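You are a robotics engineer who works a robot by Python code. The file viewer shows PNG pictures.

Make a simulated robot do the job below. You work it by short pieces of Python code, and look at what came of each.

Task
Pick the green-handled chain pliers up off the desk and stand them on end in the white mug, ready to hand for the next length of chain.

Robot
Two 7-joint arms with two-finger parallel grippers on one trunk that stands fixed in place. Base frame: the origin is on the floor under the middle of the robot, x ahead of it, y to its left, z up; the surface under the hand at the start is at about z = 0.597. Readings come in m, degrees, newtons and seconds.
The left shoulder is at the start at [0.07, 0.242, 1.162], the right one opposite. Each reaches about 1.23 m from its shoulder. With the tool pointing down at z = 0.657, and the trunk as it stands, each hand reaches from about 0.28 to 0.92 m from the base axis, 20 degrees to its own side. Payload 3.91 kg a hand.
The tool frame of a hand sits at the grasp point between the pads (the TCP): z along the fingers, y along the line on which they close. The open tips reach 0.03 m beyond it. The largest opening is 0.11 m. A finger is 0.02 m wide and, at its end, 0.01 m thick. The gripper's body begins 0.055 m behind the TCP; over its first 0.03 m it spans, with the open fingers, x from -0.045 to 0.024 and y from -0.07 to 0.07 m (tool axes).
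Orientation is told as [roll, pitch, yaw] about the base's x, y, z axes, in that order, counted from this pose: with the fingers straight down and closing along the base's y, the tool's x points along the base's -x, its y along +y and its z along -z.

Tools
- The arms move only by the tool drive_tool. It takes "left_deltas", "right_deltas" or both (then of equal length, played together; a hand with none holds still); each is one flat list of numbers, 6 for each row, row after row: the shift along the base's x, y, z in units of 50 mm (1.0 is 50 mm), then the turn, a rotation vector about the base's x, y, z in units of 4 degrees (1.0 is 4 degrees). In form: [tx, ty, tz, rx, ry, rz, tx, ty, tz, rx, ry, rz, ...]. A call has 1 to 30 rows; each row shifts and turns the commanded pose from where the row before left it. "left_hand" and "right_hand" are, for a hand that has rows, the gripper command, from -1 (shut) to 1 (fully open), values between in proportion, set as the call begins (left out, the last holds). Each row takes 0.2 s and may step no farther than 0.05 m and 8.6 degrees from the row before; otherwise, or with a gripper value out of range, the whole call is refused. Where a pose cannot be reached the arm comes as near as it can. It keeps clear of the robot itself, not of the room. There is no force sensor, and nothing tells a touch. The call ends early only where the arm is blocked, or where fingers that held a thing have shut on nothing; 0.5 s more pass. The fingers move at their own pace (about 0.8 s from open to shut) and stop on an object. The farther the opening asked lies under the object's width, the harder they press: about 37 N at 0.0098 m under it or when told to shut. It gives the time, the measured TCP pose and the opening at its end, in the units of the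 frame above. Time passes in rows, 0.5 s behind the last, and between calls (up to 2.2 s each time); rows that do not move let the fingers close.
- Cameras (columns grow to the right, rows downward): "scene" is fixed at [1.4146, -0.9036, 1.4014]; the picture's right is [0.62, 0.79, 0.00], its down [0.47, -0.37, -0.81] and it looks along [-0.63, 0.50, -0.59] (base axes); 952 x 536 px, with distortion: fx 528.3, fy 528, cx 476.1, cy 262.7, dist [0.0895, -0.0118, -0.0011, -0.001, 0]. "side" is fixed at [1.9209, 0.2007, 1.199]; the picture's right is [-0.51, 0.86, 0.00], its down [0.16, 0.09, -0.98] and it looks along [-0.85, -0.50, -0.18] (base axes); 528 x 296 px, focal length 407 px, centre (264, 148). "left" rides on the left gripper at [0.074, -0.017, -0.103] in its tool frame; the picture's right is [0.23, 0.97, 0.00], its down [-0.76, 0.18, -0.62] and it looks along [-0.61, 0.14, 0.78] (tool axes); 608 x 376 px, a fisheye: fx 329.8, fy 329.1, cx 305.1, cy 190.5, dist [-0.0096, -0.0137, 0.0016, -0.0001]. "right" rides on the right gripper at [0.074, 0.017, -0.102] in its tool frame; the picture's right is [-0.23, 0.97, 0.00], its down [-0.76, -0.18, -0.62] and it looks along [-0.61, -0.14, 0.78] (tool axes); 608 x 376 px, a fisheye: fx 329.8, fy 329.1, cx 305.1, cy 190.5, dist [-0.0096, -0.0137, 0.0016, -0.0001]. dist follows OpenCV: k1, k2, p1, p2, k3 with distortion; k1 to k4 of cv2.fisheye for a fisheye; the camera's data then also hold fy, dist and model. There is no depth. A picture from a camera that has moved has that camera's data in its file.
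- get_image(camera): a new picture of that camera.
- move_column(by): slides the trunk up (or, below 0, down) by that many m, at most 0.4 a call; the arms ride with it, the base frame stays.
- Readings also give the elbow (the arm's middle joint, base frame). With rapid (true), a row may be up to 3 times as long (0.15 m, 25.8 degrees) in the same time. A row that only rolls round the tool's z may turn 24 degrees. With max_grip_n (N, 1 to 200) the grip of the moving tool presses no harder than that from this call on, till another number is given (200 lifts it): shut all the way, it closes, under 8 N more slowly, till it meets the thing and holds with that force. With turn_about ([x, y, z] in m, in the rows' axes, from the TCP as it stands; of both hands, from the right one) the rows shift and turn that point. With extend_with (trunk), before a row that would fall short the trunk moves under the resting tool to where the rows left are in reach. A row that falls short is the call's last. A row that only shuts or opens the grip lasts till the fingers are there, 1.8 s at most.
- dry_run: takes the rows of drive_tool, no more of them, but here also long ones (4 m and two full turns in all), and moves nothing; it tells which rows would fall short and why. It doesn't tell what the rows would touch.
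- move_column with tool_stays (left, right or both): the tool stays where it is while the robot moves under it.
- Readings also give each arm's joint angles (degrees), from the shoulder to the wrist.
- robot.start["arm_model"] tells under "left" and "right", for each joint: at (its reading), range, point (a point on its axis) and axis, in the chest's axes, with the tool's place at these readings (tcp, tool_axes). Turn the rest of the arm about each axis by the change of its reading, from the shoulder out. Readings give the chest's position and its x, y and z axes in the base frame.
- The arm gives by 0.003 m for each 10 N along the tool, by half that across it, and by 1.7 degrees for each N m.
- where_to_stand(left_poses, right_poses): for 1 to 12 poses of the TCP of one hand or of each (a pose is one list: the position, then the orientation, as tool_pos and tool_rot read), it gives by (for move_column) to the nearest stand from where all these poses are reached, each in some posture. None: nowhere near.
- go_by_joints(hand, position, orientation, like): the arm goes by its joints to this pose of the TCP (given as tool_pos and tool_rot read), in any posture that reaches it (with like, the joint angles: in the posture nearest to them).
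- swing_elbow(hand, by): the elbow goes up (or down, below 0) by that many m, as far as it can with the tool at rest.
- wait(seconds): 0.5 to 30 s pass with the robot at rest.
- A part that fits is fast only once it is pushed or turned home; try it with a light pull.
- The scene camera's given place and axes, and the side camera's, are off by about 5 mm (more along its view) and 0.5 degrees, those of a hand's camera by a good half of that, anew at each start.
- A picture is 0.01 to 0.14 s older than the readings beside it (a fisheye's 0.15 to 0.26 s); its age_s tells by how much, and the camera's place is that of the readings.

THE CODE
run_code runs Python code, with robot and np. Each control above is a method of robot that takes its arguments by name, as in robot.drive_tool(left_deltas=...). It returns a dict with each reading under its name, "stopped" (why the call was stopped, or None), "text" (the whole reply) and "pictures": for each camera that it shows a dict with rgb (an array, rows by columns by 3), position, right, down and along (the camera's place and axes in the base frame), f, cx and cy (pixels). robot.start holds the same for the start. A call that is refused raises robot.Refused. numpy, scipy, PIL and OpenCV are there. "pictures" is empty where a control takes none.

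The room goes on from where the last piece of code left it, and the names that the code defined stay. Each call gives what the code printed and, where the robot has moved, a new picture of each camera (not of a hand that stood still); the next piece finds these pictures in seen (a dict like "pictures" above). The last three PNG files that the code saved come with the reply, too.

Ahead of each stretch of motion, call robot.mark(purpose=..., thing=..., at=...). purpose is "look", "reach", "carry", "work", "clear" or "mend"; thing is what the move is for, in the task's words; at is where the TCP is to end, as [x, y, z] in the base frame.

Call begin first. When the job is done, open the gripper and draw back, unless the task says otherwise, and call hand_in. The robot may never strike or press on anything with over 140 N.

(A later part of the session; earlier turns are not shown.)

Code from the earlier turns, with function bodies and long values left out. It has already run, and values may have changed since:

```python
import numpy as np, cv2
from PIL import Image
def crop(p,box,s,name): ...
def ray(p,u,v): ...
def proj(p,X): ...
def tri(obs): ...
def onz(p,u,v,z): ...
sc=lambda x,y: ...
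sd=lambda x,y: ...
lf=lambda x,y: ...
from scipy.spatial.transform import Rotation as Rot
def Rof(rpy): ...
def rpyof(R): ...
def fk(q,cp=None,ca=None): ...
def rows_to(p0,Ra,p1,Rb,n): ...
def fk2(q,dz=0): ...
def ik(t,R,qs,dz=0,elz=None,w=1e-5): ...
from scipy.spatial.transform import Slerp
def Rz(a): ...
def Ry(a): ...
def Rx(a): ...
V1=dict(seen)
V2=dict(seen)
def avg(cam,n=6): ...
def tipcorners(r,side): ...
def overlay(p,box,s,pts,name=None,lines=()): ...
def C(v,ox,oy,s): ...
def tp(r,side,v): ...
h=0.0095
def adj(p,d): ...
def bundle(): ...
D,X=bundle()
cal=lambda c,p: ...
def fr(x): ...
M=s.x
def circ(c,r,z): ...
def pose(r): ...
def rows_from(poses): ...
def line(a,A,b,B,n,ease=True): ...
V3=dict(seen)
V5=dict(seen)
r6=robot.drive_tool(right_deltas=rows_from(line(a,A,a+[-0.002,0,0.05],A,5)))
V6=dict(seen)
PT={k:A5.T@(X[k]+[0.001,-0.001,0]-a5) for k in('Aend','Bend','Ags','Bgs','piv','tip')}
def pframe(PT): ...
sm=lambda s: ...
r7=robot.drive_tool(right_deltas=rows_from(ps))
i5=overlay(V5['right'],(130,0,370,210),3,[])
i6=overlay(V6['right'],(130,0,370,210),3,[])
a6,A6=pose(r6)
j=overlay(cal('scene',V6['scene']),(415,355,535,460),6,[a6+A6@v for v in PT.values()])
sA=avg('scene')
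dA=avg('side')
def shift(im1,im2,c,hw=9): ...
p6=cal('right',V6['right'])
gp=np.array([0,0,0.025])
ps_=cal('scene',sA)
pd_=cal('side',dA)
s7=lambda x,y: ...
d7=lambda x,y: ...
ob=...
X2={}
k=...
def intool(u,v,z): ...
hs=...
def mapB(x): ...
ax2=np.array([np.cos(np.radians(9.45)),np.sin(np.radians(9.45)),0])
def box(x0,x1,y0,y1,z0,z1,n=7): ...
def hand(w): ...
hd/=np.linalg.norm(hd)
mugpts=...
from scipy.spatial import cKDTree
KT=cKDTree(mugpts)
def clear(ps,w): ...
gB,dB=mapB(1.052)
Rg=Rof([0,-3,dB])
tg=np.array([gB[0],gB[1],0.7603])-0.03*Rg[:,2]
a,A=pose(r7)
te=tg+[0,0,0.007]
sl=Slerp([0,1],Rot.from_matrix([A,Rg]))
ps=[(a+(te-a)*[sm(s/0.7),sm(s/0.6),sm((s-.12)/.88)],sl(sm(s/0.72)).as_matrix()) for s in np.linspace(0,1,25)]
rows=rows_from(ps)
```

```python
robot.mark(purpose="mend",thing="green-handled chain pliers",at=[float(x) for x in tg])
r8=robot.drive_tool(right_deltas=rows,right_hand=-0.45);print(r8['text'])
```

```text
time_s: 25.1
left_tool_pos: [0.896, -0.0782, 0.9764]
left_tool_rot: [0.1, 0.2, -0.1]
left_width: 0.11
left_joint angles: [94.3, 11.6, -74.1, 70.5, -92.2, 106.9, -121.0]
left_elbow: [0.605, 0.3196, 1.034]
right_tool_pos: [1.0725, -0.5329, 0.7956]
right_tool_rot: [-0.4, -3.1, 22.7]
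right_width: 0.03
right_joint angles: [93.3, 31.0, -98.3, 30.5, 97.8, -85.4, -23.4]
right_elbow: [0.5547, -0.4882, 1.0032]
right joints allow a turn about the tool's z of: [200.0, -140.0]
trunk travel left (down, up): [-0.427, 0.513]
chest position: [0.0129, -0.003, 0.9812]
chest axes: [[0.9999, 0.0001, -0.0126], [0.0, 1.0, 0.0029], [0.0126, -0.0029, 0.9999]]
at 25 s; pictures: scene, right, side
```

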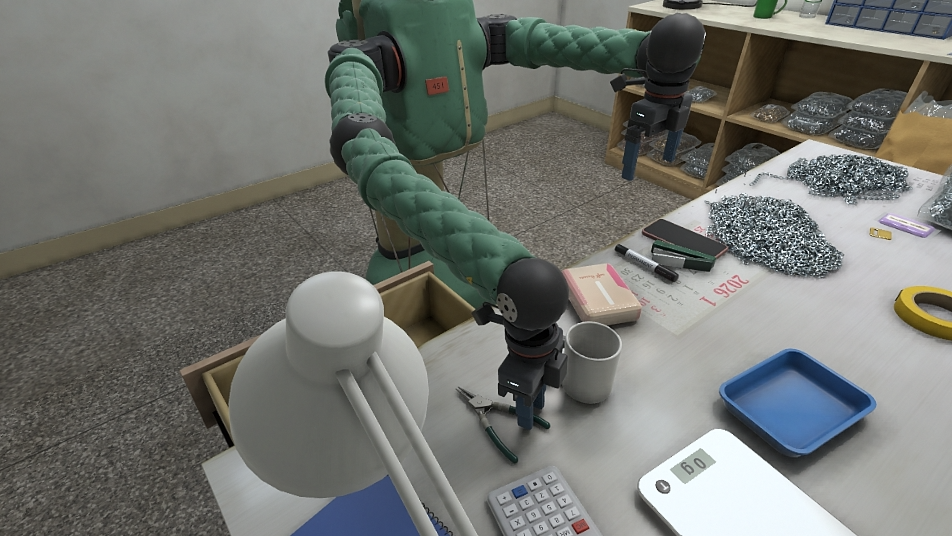

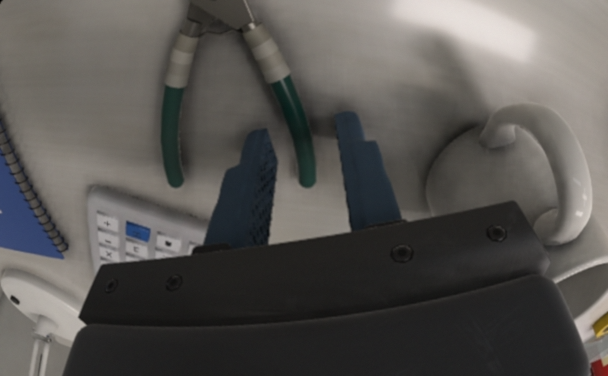

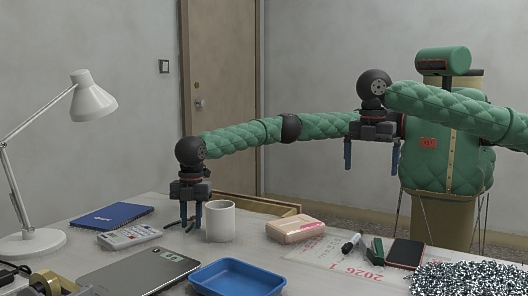

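```python
V8=dict(seen);a8,A8=pose(r8)
rA=avg('right',4)
pr=cal('right',rA); im=pr['rgb'].astype(float)
msk=(im[...,1]-im[...,0]>6)&(im[...,0]<70)
L=[]
for v in range(84,178,4):
    us=np.nonzero(msk[v,268:325]&(im[v,268:325,1]>im[v,268:325,2]))[0]+268
    if len(us)>8:
        c=(onz(pr,us.min()-.5,v,0.7643)+onz(pr,us.max()+.5,v,0.7643))/2;L.append(A8.T@(c-a8))
L=np.array(L);cf=np.polyfit(L[:,0],L[:,1],2);print(cf[2]*1000,np.degrees(cf[1]),len(L))
w=r8['right_width']/2
cs=[tp(r8,'right',[sx*h,sy*w,.03]) for sx in(1,-1) for sy in(1,-1)]+list(X2.values())
overlay(pr,(130,0,390,200),5,cs,'a.png')
_=overlay(cal('scene',V8['scene']),(480,340,590,450),9,cs,'b.png')
```

```text
-3.5018804508332826 0.9310345228897094 24
at 25 s; pictures: a.png, b.png
```

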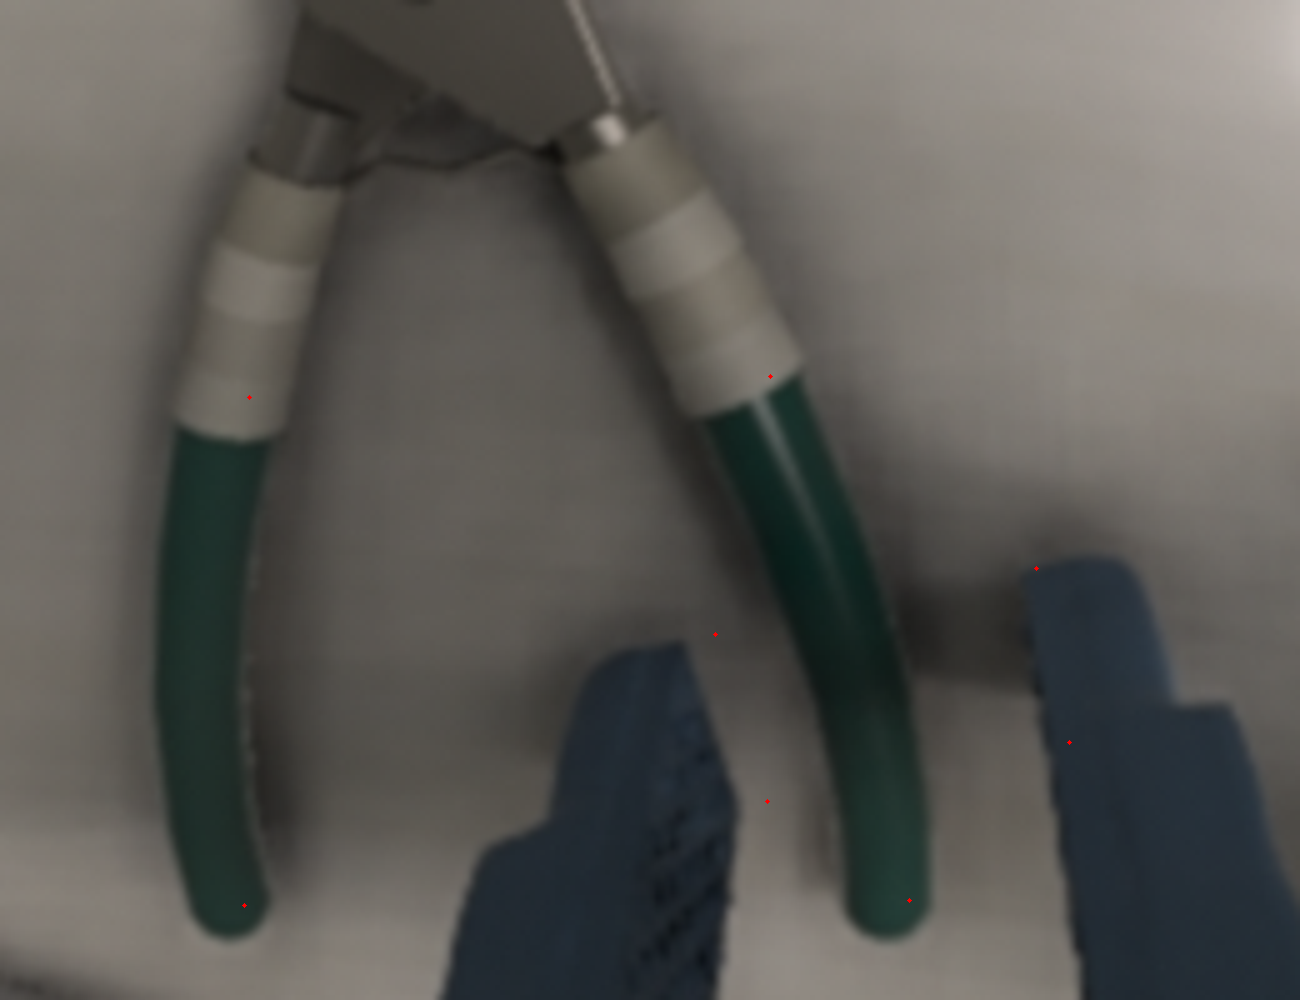

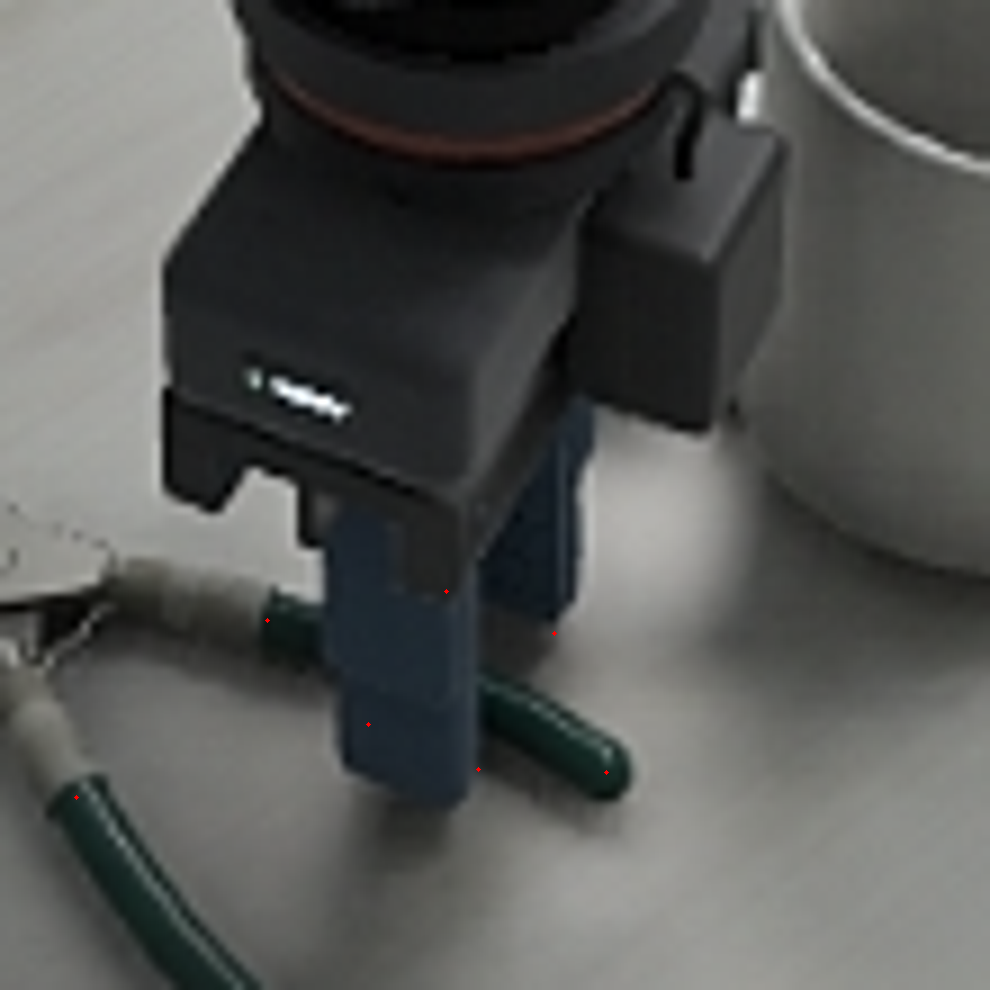

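```python
r9=robot.drive_tool(right_deltas=rows_from(line(a8,A8,a8+[0.0003,-0.0007,-0.0063],A8,2)))
print(r9['right_tool_pos'],r9['right_tool_rot'],r9['stopped'])
r10=robot.drive_tool(right_deltas=[0.]*6,right_hand=-1)
print(r10['text'])
```

```text
[1.073, -0.5322, 0.7912] [-0.4, -2.9, 22.7] None
time_s: 26.6
left_tool_pos: [0.8959, -0.077, 0.9771]
left_tool_rot: [0.1, 0.2, -0.1]
left_width: 0.11
left_joint angles: [94.3, 11.6, -74.1, 70.5, -92.2, 106.9, -121.0]
left_elbow: [0.605, 0.3196, 1.034]
right_tool_pos: [1.0727, -0.5319, 0.7911]
right_tool_rot: [-0.2, -3.0, 22.7]
right_width: 0.0095
right_joint angles: [92.9, 30.7, -98.1, 29.8, 97.8, -85.3, -23.8]
right_elbow: [0.5544, -0.4867, 1.0028]
right joints allow a turn about the tool's z of: [200.0, -140.0]
trunk travel left (down, up): [-0.427, 0.513]
chest position: [0.0128, -0.0029, 0.9812]
chest axes: [[0.9999, 0.0001, -0.0125], [0.0, 1.0, 0.0028], [0.0125, -0.0028, 0.9999]]
at 27 s; pictures: scene, right, side
```

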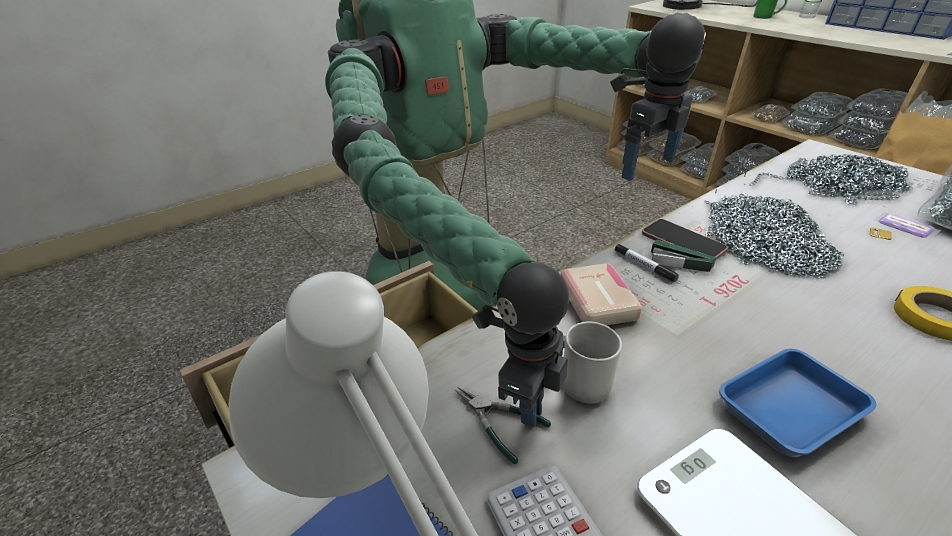

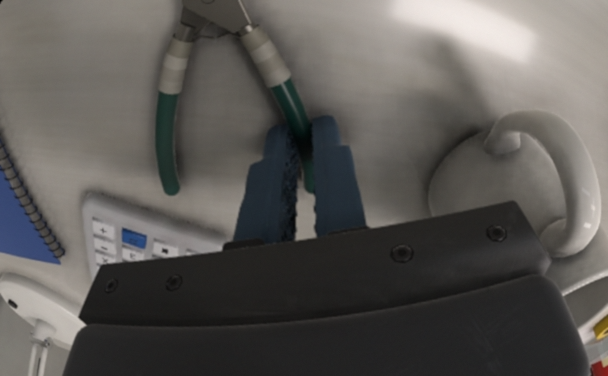

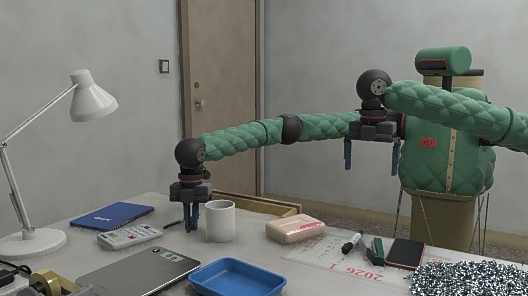

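```python
V10=dict(seen);a10,A10=pose(r10)
sB=avg('scene');dB_=avg('side')
print('scene shift of hand',shift(V8['scene']['rgb'],sB['rgb'],(513,383),10),'per -1mm z',proj(ps_,a10+[0,-.05,.069])-proj(ps_,a10+[0,-.05,.07]))
print('side shift of hand',shift(V8['side']['rgb'],dB_['rgb'],(189,186),14),'per -1mm z',proj(pd_,a10+[0,0,.079])-proj(pd_,a10+[0,0,.08]))
print('first time',shift(V3['side']['rgb'],V5['side']['rgb'],(179,184),14))
w=r10['right_width']/2
cs=[tp(r10,'right',[sx*h,sy*(w+.009),.03]) for sx in(1,-1) for sy in(1,-1)]+list(X2.values())
overlay(cal('scene',sB),(450,375,565,470),10,cs,'a.png')
overlay(cal('side',dB_),(158,200,210,238),20,cs,'b.png')
PT={k:A10.T@(X2[k]-a10) for k in X2}
PF=pframe(PT);print(A10@PF)
# tilt about the nose
Ru=Rz(4)@Ry(7)@PF.T
sl=Slerp([0,1],Rot.from_matrix([A10,Ru]));ps=[]
for s in np.linspace(0,1,25):
    R=sl(sm(s)).as_matrix();n=X2['tip']+np.array([0.02*sm((s-.3)/.7),0.0,0.005*sm(s/.3)+0.004*sm(s)])
    ps.append((n-R@PT['tip'],R))
print(clear(ps,0.01).round(0));rows=rows_from(ps);print(np.abs(np.array(rows).reshape(-1,6)).max(0),ps[-1],robot.dry_run(right_deltas=rows)['text'])
```

```text
scene shift of hand (array([0.5, 3.5]), 0.96) per -1mm z [[-0.019  0.528]]
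side shift of hand (array([0., 2.]), 0.95) per -1mm z [[0.012 0.343]]
first time (array([-0.5,  1.5]), 0.84)
[[ 0.    -0.164  0.986]
 [-0.     0.986  0.164]
 [-1.    -0.     0.   ]]
[[ 6.  7.  7.  9. 13. 20. 24. 29. 35. 42. 49. 52. 53. 55. 59. 61. 62. 64. 66. 68. 70. 71. 73. 73. 74.]
 [ 1.  2.  5.  9. 15. 21. 29. 36. 44. 52. 60. 68. 76. 83. 84. 76. 69. 62. 55. 48. 43. 38. 35. 32. 32.]]
[0.146 0.026 0.157 0.151 1.285 0.069] (array([ 0.971, -0.551,  0.889]), array([[-0.05 , -0.092,  0.994],
       [-0.233,  0.969,  0.078],
       [-0.971, -0.228, -0.07 ]])) every row is in reach
at 27 s; pictures: scene, side, a.png, b.png
```

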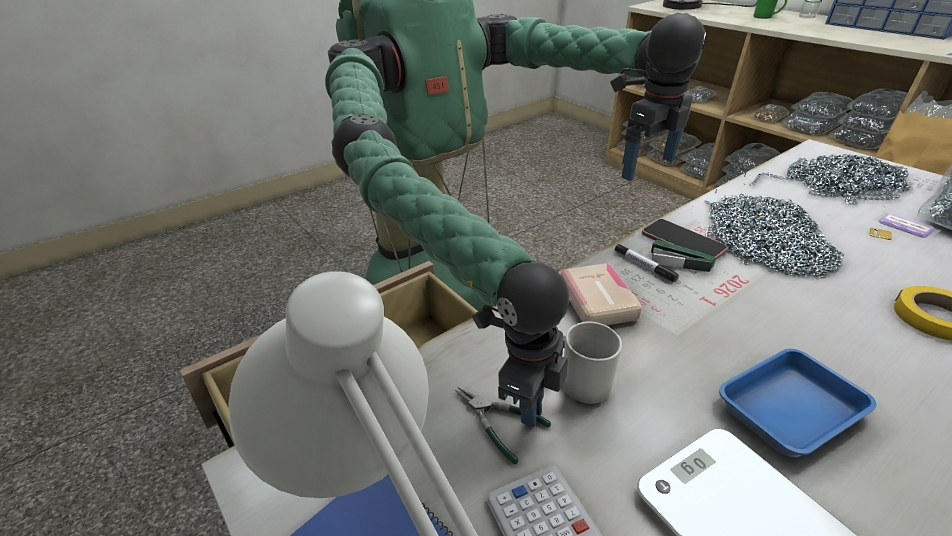

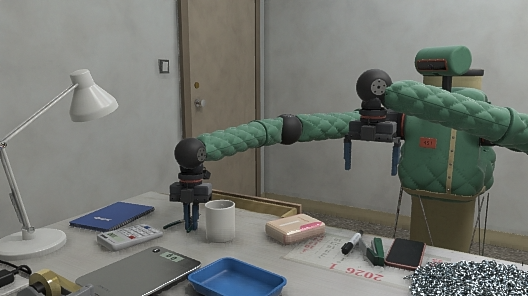

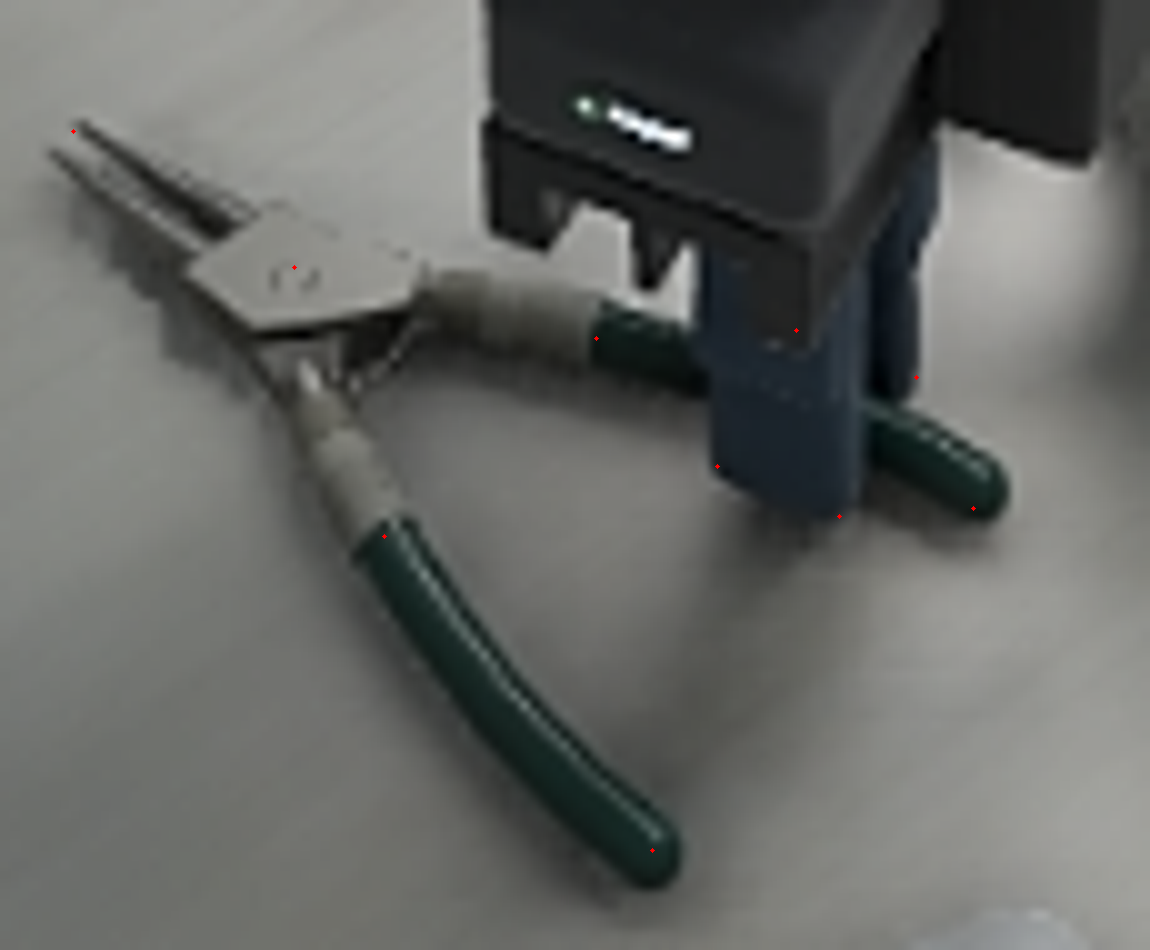

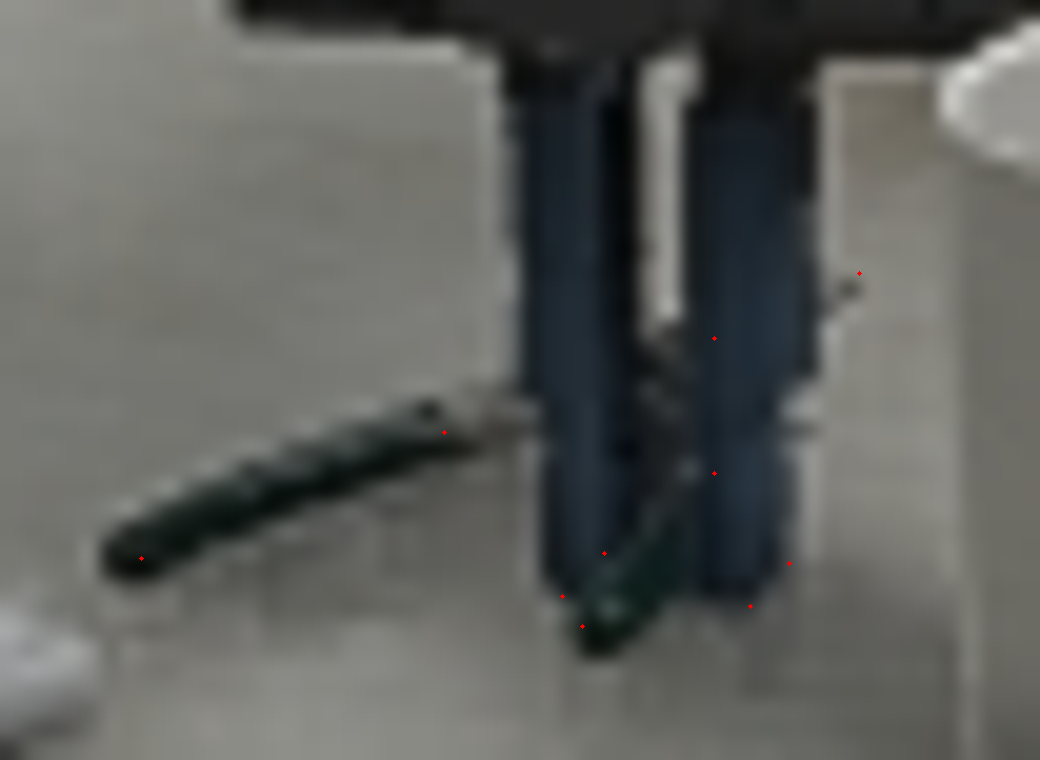

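```python
robot.mark(purpose="carry",thing="green-handled chain pliers",at=[1.070,-0.389,0.881])
r11=robot.drive_tool(right_deltas=rows);print(r11['text'])
```

```text
time_s: 31.7
left_tool_pos: [0.8958, -0.0771, 0.9772]
left_tool_rot: [0.1, 0.2, -0.1]
left_width: 0.11
left_joint angles: [94.1, 11.7, -74.1, 70.3, -92.2, 106.7, -121.2]
left_elbow: [0.6019, 0.3196, 1.0315]
right_tool_pos: [0.9713, -0.554, 0.8886]
right_tool_rot: [-73.4, -76.4, 78.3]
right_width: 0.0095
right_joint angles: [66.8, 66.9, -66.7, 92.0, 7.1, -19.4, 60.9]
right_elbow: [0.3007, -0.7275, 0.9005]
right joints allow a turn about the tool's z of: [320.0, -310.0]
trunk travel left (down, up): [-0.427, 0.513]
chest position: [0.0107, -0.0041, 0.9821]
chest axes: [[0.9999, 0.0, -0.0106], [0.0001, 1.0, 0.0043], [0.0106, -0.0043, 0.9999]]
at 32 s; pictures: scene, right, side
```

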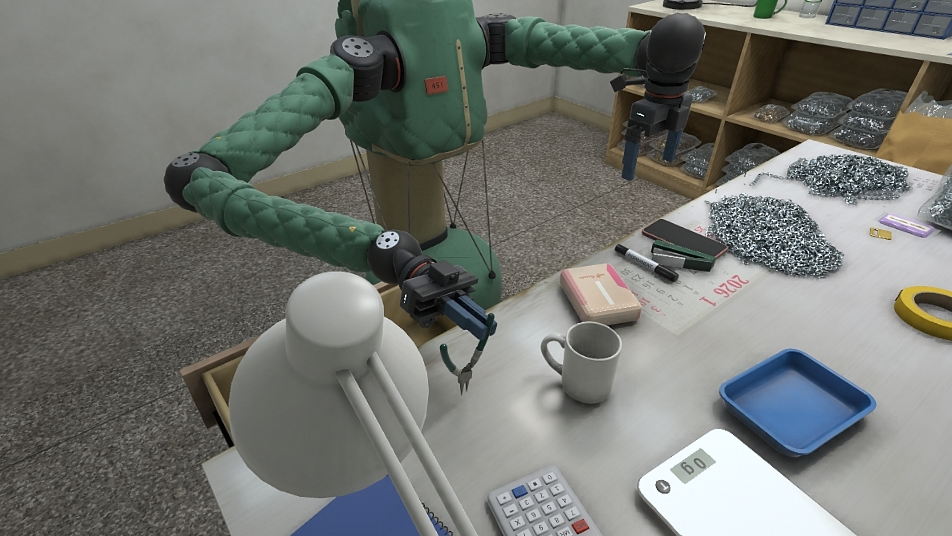

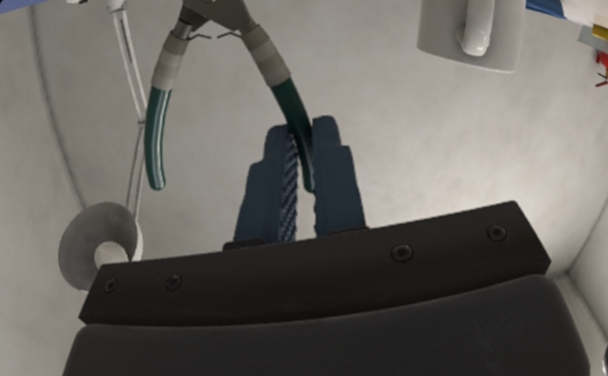

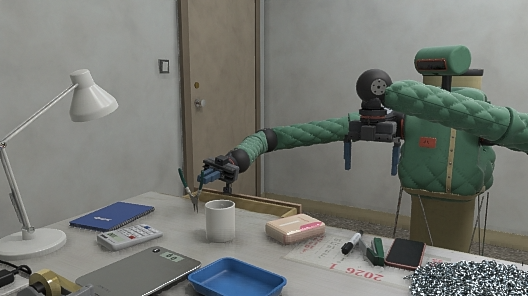

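```python
V11=dict(seen);a11,A11=pose(r11)
sC=cal('scene',V11['scene']);dC=cal('side',V11['side']);rC=cal('right',V11['right'])
cs=[a11+A11@v for v in PT.values()]
overlay(sC,(425,300,515,405),10,cs,'a.png')
overlay(dC,(168,160,228,220),16,cs,'b.png')
Image.fromarray(np.hstack([overlay(V10['right'],(130,0,370,210),3,[]),overlay(rC,(130,0,370,210),3,cs)])).save('c.png')
```

```text
at 32 s; pictures: a.png, b.png, c.png
```

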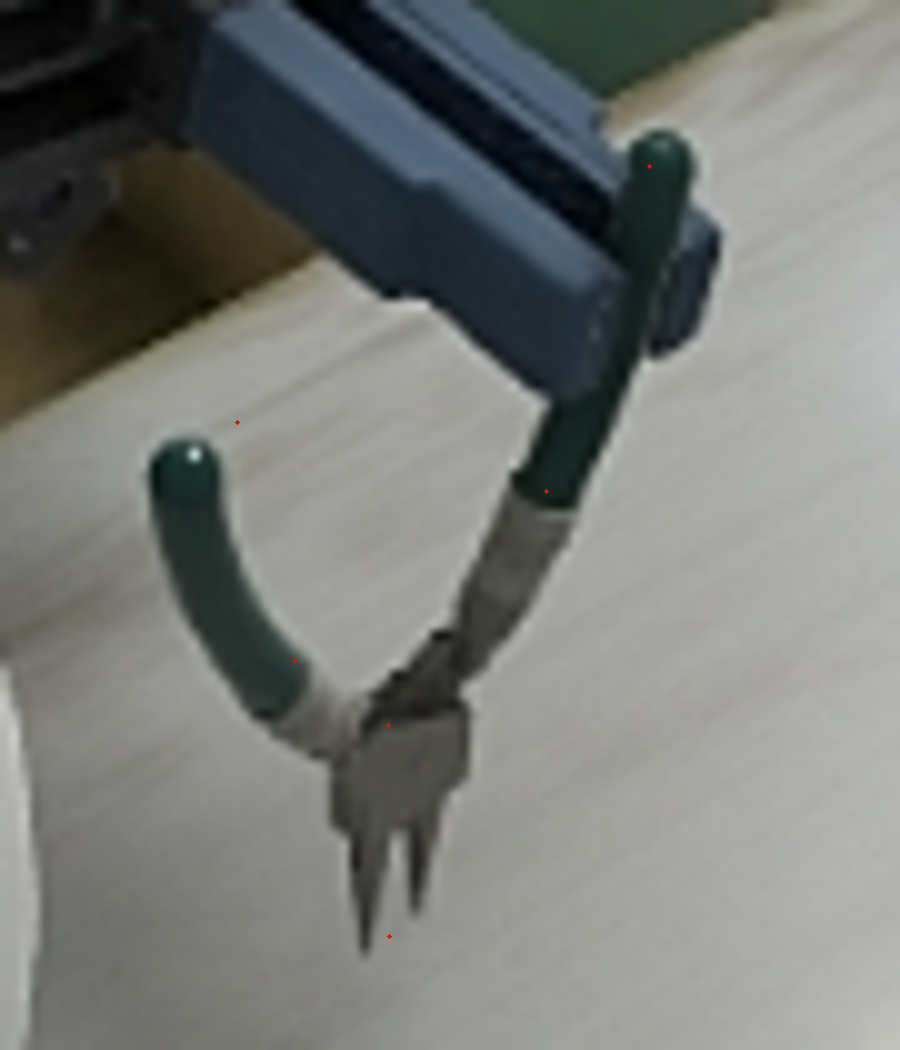

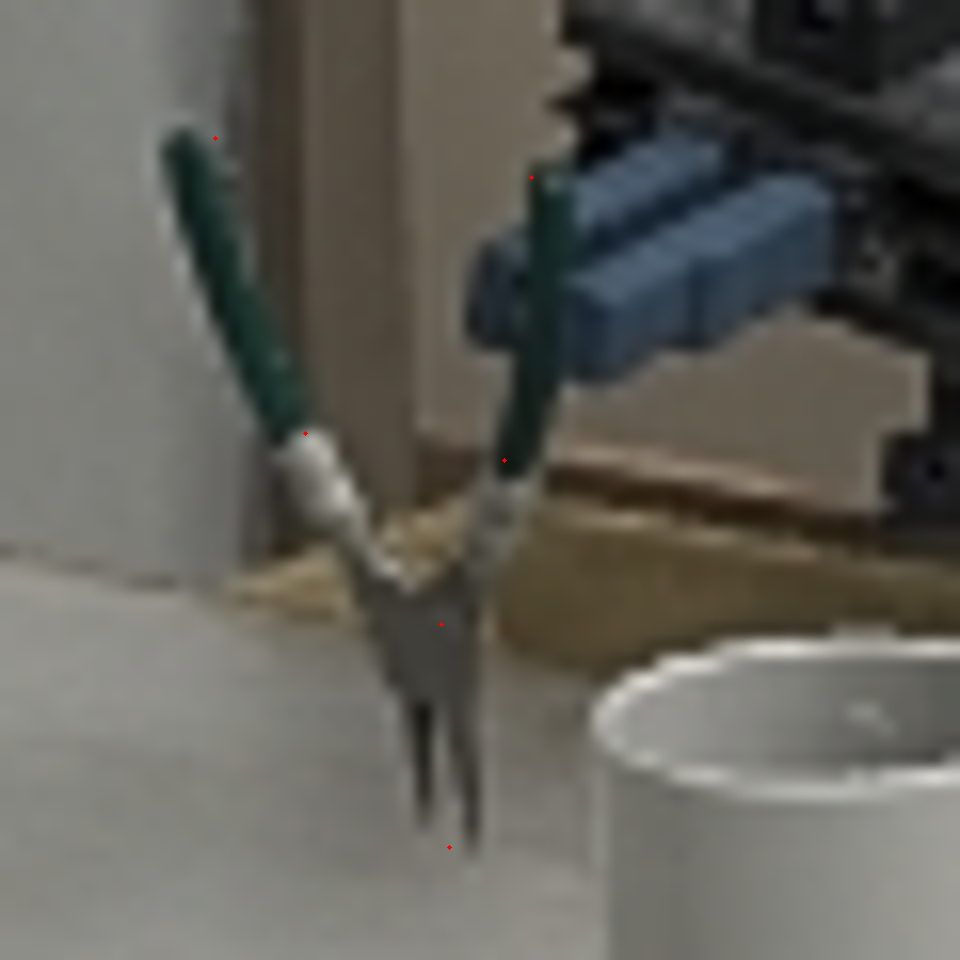

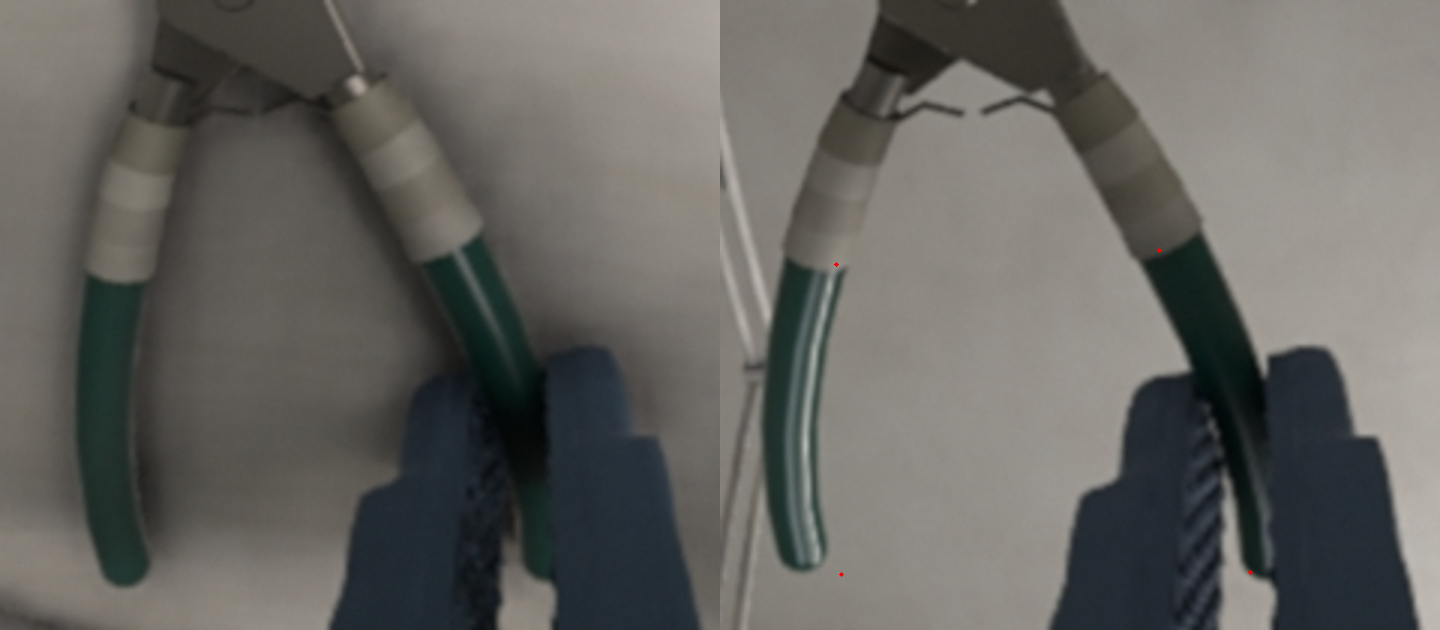

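```python
s_=lambda x,y:(sC,425+x/10-.5,300+y/10-.5);d_=lambda x,y:(dC,168+x/16-.5,160+y/16-.5)
ob=dict(Aend=((185,470),(182,150)),Bend=((661,162),(552,181)),Ags=((286,697),(293,433)),Bgs=((544,495),(513,476)),t1=((365,956),(425,834)),t2=((415,919),(473,857)))
X3={}
for k,(u,v) in ob.items(): X3[k],e=tri([s_(*u),d_(*v)]);print(k,X3[k]*1000,e)
X3['tip']=(X3['t1']+X3['t2'])/2
PT={k:A11.T@(v-a11) for k,v in X3.items()};PF=pframe(PT)
for k,v in PT.items(): print(k,PF.T@(v-PT['tip'])*1000)
print(A11@PF)
Rf=Ry(5)@PF.T
tipF=np.array([1.0805,-0.4236,0.767]);tF=tipF-Rf@PT['tip'];tH=tF+[0,0,0.110]
print('tF',tF,Rf)
for k,v in PT.items(): p=tF+Rf@v;print(k,p*1000,np.hypot(*(p[:2]-M[:2]))*1000)
sl=Slerp([0,1],Rot.from_matrix([A11,Rf]))
ps=[(a11+(tH-a11)*[sm((s-.1)/.9),sm((s-.1)/.9),sm(s/0.55)],sl(sm(s)).as_matrix()) for s in np.linspace(0,1,21)]
print(np.array([KT.query(t+R@PT['tip'])[0] for t,R in ps])*1000)
print(clear(ps,0.01).round(0),clear([(tF,Rf)],0.026))
rows=rows_from(ps);print(robot.dry_run(right_deltas=rows_from(ps+line(tH,Rf,tF,Rf,4,False)[1:]))['text'])
```

```text
Aend [1006.2 -631.6  910.1] [0.0, 0.0]
Bend [ 999.7 -547.6  912.4] [0.0007, 0.0007]
Ags [1000.  -613.4  854. ] [0.0017, 0.0017]
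Bgs [ 993.5 -563.2  852.7] [0.0004, 0.0004]
t1 [ 988.  -593.1  774.1] [0.0006, 0.0006]
t2 [ 986.  -582.3  771.4] [0.0001, 0.0001]
Aend [ -0.    -42.141 139.23 ]
Bend [ -0.     42.141 139.627]
Ags [  1.648 -24.788  82.546]
Bgs [-0.64  25.723 79.827]
t1 [ 0.407 -5.429  1.529]
t2 [-0.407  5.429 -1.529]
tip [0. 0. 0.]
[[ 0.99  -0.078  0.114]
 [ 0.08   0.997 -0.014]
 [-0.113  0.023  0.993]]
tF [ 1.064 -0.386  0.882] [[-0.04  -0.009  0.999]
 [-0.248  0.969 -0.001]
 [-0.968 -0.248 -0.041]]
Aend [1092.635 -465.741  905.7  ] 43.484247478989865
Bend [1092.669 -381.459  906.095] 43.715020042148645
Ags [1089.336 -448.388  849.089] 25.897098582423773
Bgs [1086.819 -397.877  846.579] 26.38633147109923
t1 [1081.039 -429.029  768.488] 5.3319163213924545
t2 [1079.961 -418.171  765.512] 5.745398381894612
tip [1080.5 -423.6  767. ] 0.9747489654420738
[121.671 121.577 121.565 120.022 115.442 108.27   98.906  87.797  76.008  65.371  56.092  47.982  41.876  32.227  23.686  21.847  24.819  30.755  36.436  40.281  41.361]
[[ 76.  77.  80.  83.  86.  91.  97. 105. 113. 114. 107.  99.  93.  88.  84.  80.  79.  79.  80.  82.  82.]
 [ 31.  33.  40.  49.  61.  75.  89. 102. 114. 124. 130. 132. 132. 132. 132. 131. 131. 131. 131. 131. 131.]] [[14.085]
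 [20.9  ]]
every row is in reach
at 32 s; pictures: scene, side
```

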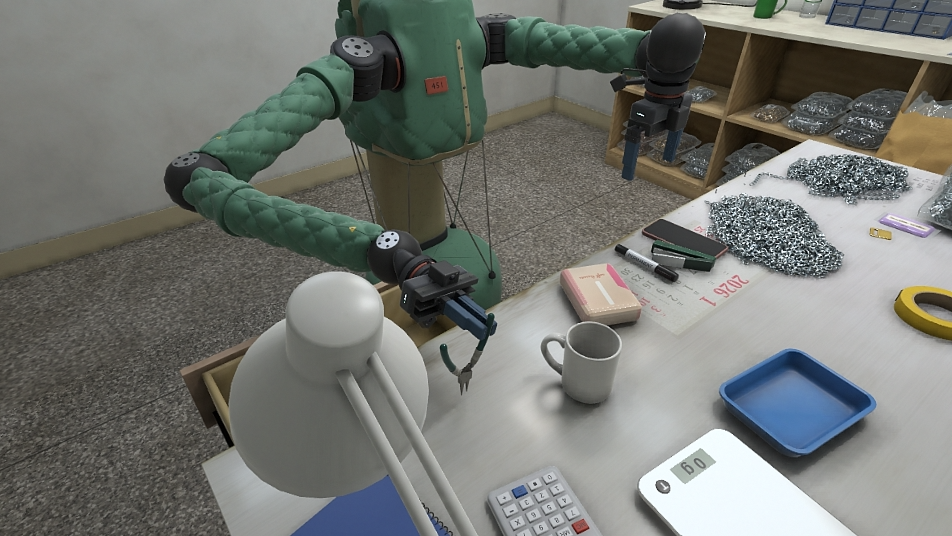

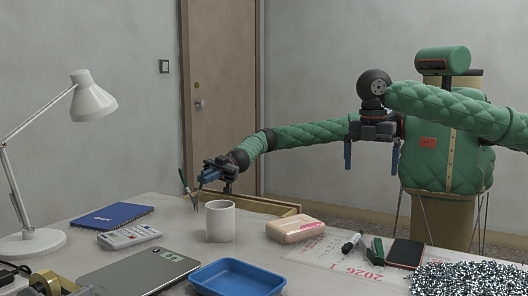

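```python
robot.mark(purpose="carry",thing="green-handled chain pliers",at=[float(x) for x in tF])
r12=robot.drive_tool(right_deltas=rows);print(r12['text'])
a12,A12=pose(r12)
sC=cal('scene',robot.get_image(camera='scene')['pictures']['scene']);dC=cal('side',robot.get_image(camera='side')['pictures']['side'])
cs=[a12+A12@v for v in PT.values()]
overlay(sC,(545,230,665,370),8,cs,'a.png',[circ(M,M[3],M[2])])
_=overlay(dC,(190,135,250,215),13,cs,'b.png',[circ(M,M[3],M[2])])
```

```text
time_s: 35.9
left_tool_pos: [0.8959, -0.0771, 0.977]
left_tool_rot: [0.1, 0.2, -0.1]
left_width: 0.11
left_joint angles: [94.2, 11.6, -74.1, 70.4, -92.2, 106.8, -121.1]
left_elbow: [0.6035, 0.3177, 1.0338]
right_tool_pos: [1.065, -0.3872, 0.9914]
right_tool_rot: [-81.0, -75.5, 81.4]
right_width: 0.0095
right_joint angles: [78.7, 50.0, -69.9, 86.9, 9.7, -36.9, 54.9]
right_elbow: [0.4423, -0.6344, 0.9201]
right joints allow a turn about the tool's z of: [230.0, -290.0]
trunk travel left (down, up): [-0.427, 0.513]
chest position: [0.0113, -0.0028, 0.981]
chest axes: [[0.9999, 0.0, -0.0117], [0.0, 1.0, 0.0031], [0.0117, -0.0031, 0.9999]]
at 36 s; pictures: scene, right, side, a.png, b.png
```

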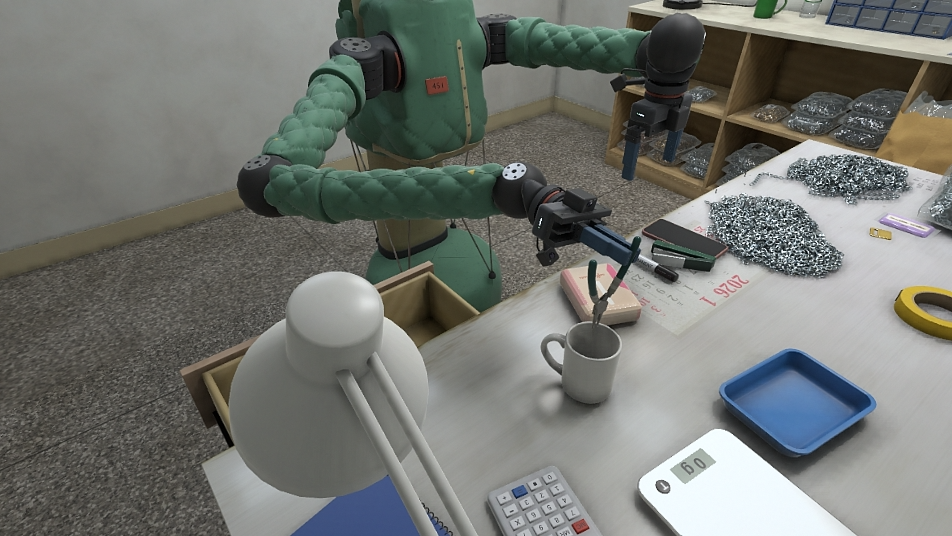

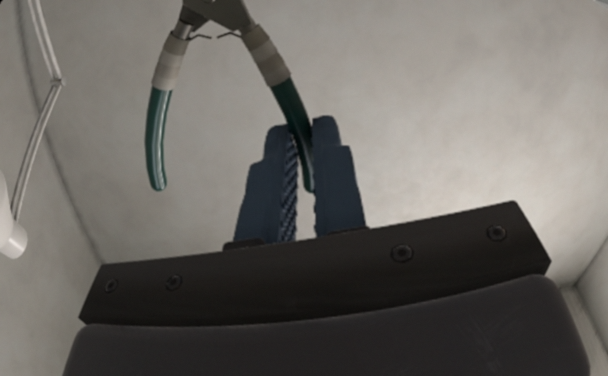

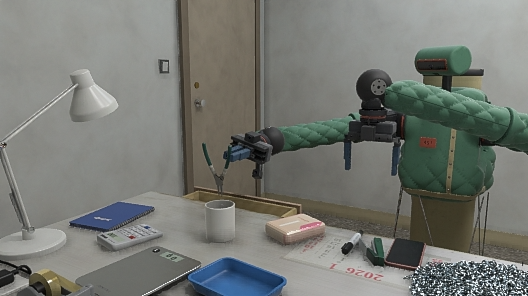

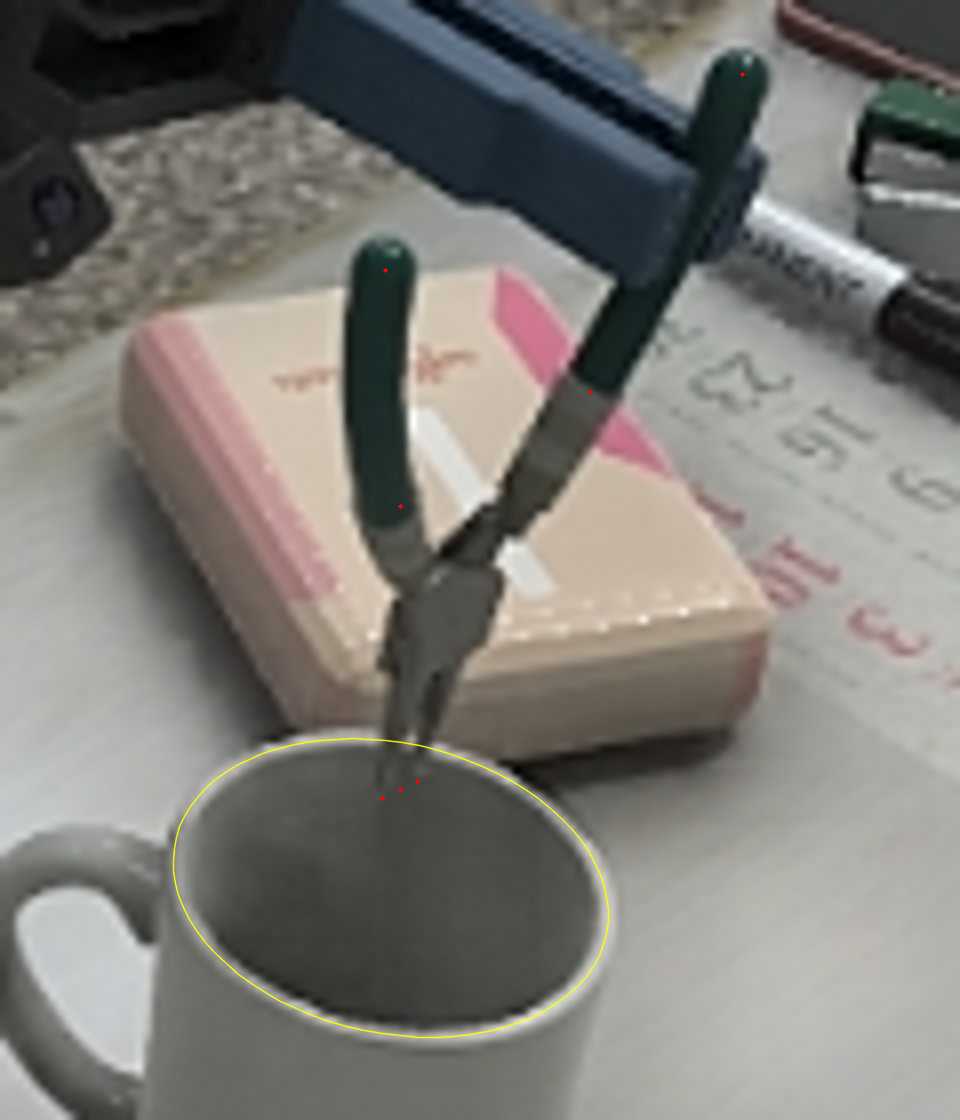

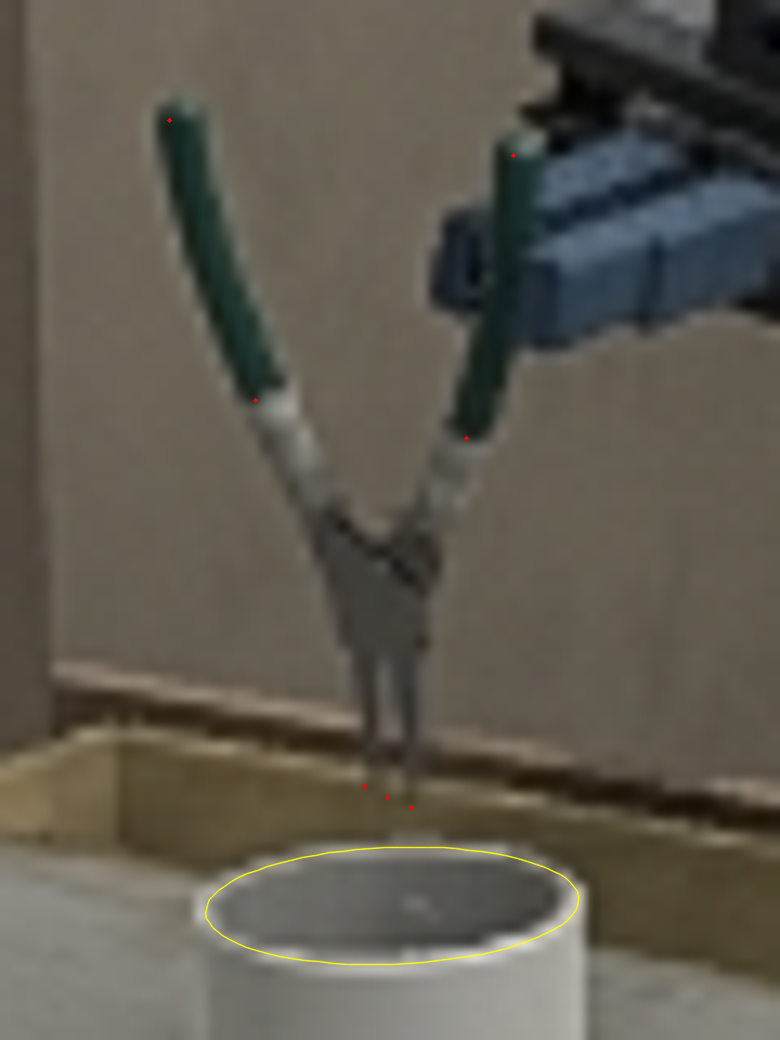

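```python
V12=dict(seen)
print(a12+A12@PT['tip'],a12+A12@PT['t2'])
r13=robot.drive_tool(right_deltas=rows_from(line(a12,A12,a12+[0.0005,-0.0005,-0.108],A12,14)));print(r13['text'])
a13,A13=pose(r13)
sC=cal('scene',robot.get_image(camera='scene')['pictures']['scene']);dC=cal('side',robot.get_image(camera='side')['pictures']['side']);rC=robot.get_image(camera='right')['pictures']['right']
cs=[a13+A13@v for v in PT.values()];print(a13+A13@PT['t2'])
overlay(sC,(530,280,660,415),8,cs,'a.png',[circ(M,M[3],M[2])])
overlay(dC,(190,170,280,250),12,cs,'b.png',[circ(M,M[3],M[2])])
Image.fromarray(np.hstack([overlay(V12['right'],(130,0,370,210),3,[]),overlay(rC,(130,0,370,210),3,[])])).save('c.png')
```

```text
[ 1.081 -0.425  0.877] [ 1.081 -0.419  0.875]
time_s: 39.0
left_tool_pos: [0.8959, -0.0771, 0.9771]
left_tool_rot: [0.1, 0.2, -0.1]
left_width: 0.11
left_joint angles: [94.3, 11.6, -74.1, 70.3, -92.2, 106.8, -121.1]
left_elbow: [0.6048, 0.3167, 1.0307]
right_tool_pos: [1.0648, -0.3869, 0.8832]
right_tool_rot: [-81.0, -75.5, 81.4]
right_width: 0.0095
right_joint angles: [69.4, 49.1, -67.2, 86.1, -2.4, -34.3, 62.7]
right_elbow: [0.4286, -0.6263, 0.8605]
right joints allow a turn about the tool's z of: [240.0, -300.0]
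trunk travel left (down, up): [-0.427, 0.513]
chest position: [0.0109, -0.0025, 0.982]
chest axes: [[0.9999, 0.0, -0.0116], [0.0, 1.0, 0.0032], [0.0116, -0.0032, 0.9999]]
[ 1.081 -0.419  0.767]
at 39 s; pictures: scene, right, side, a.png, b.png, c.png
```

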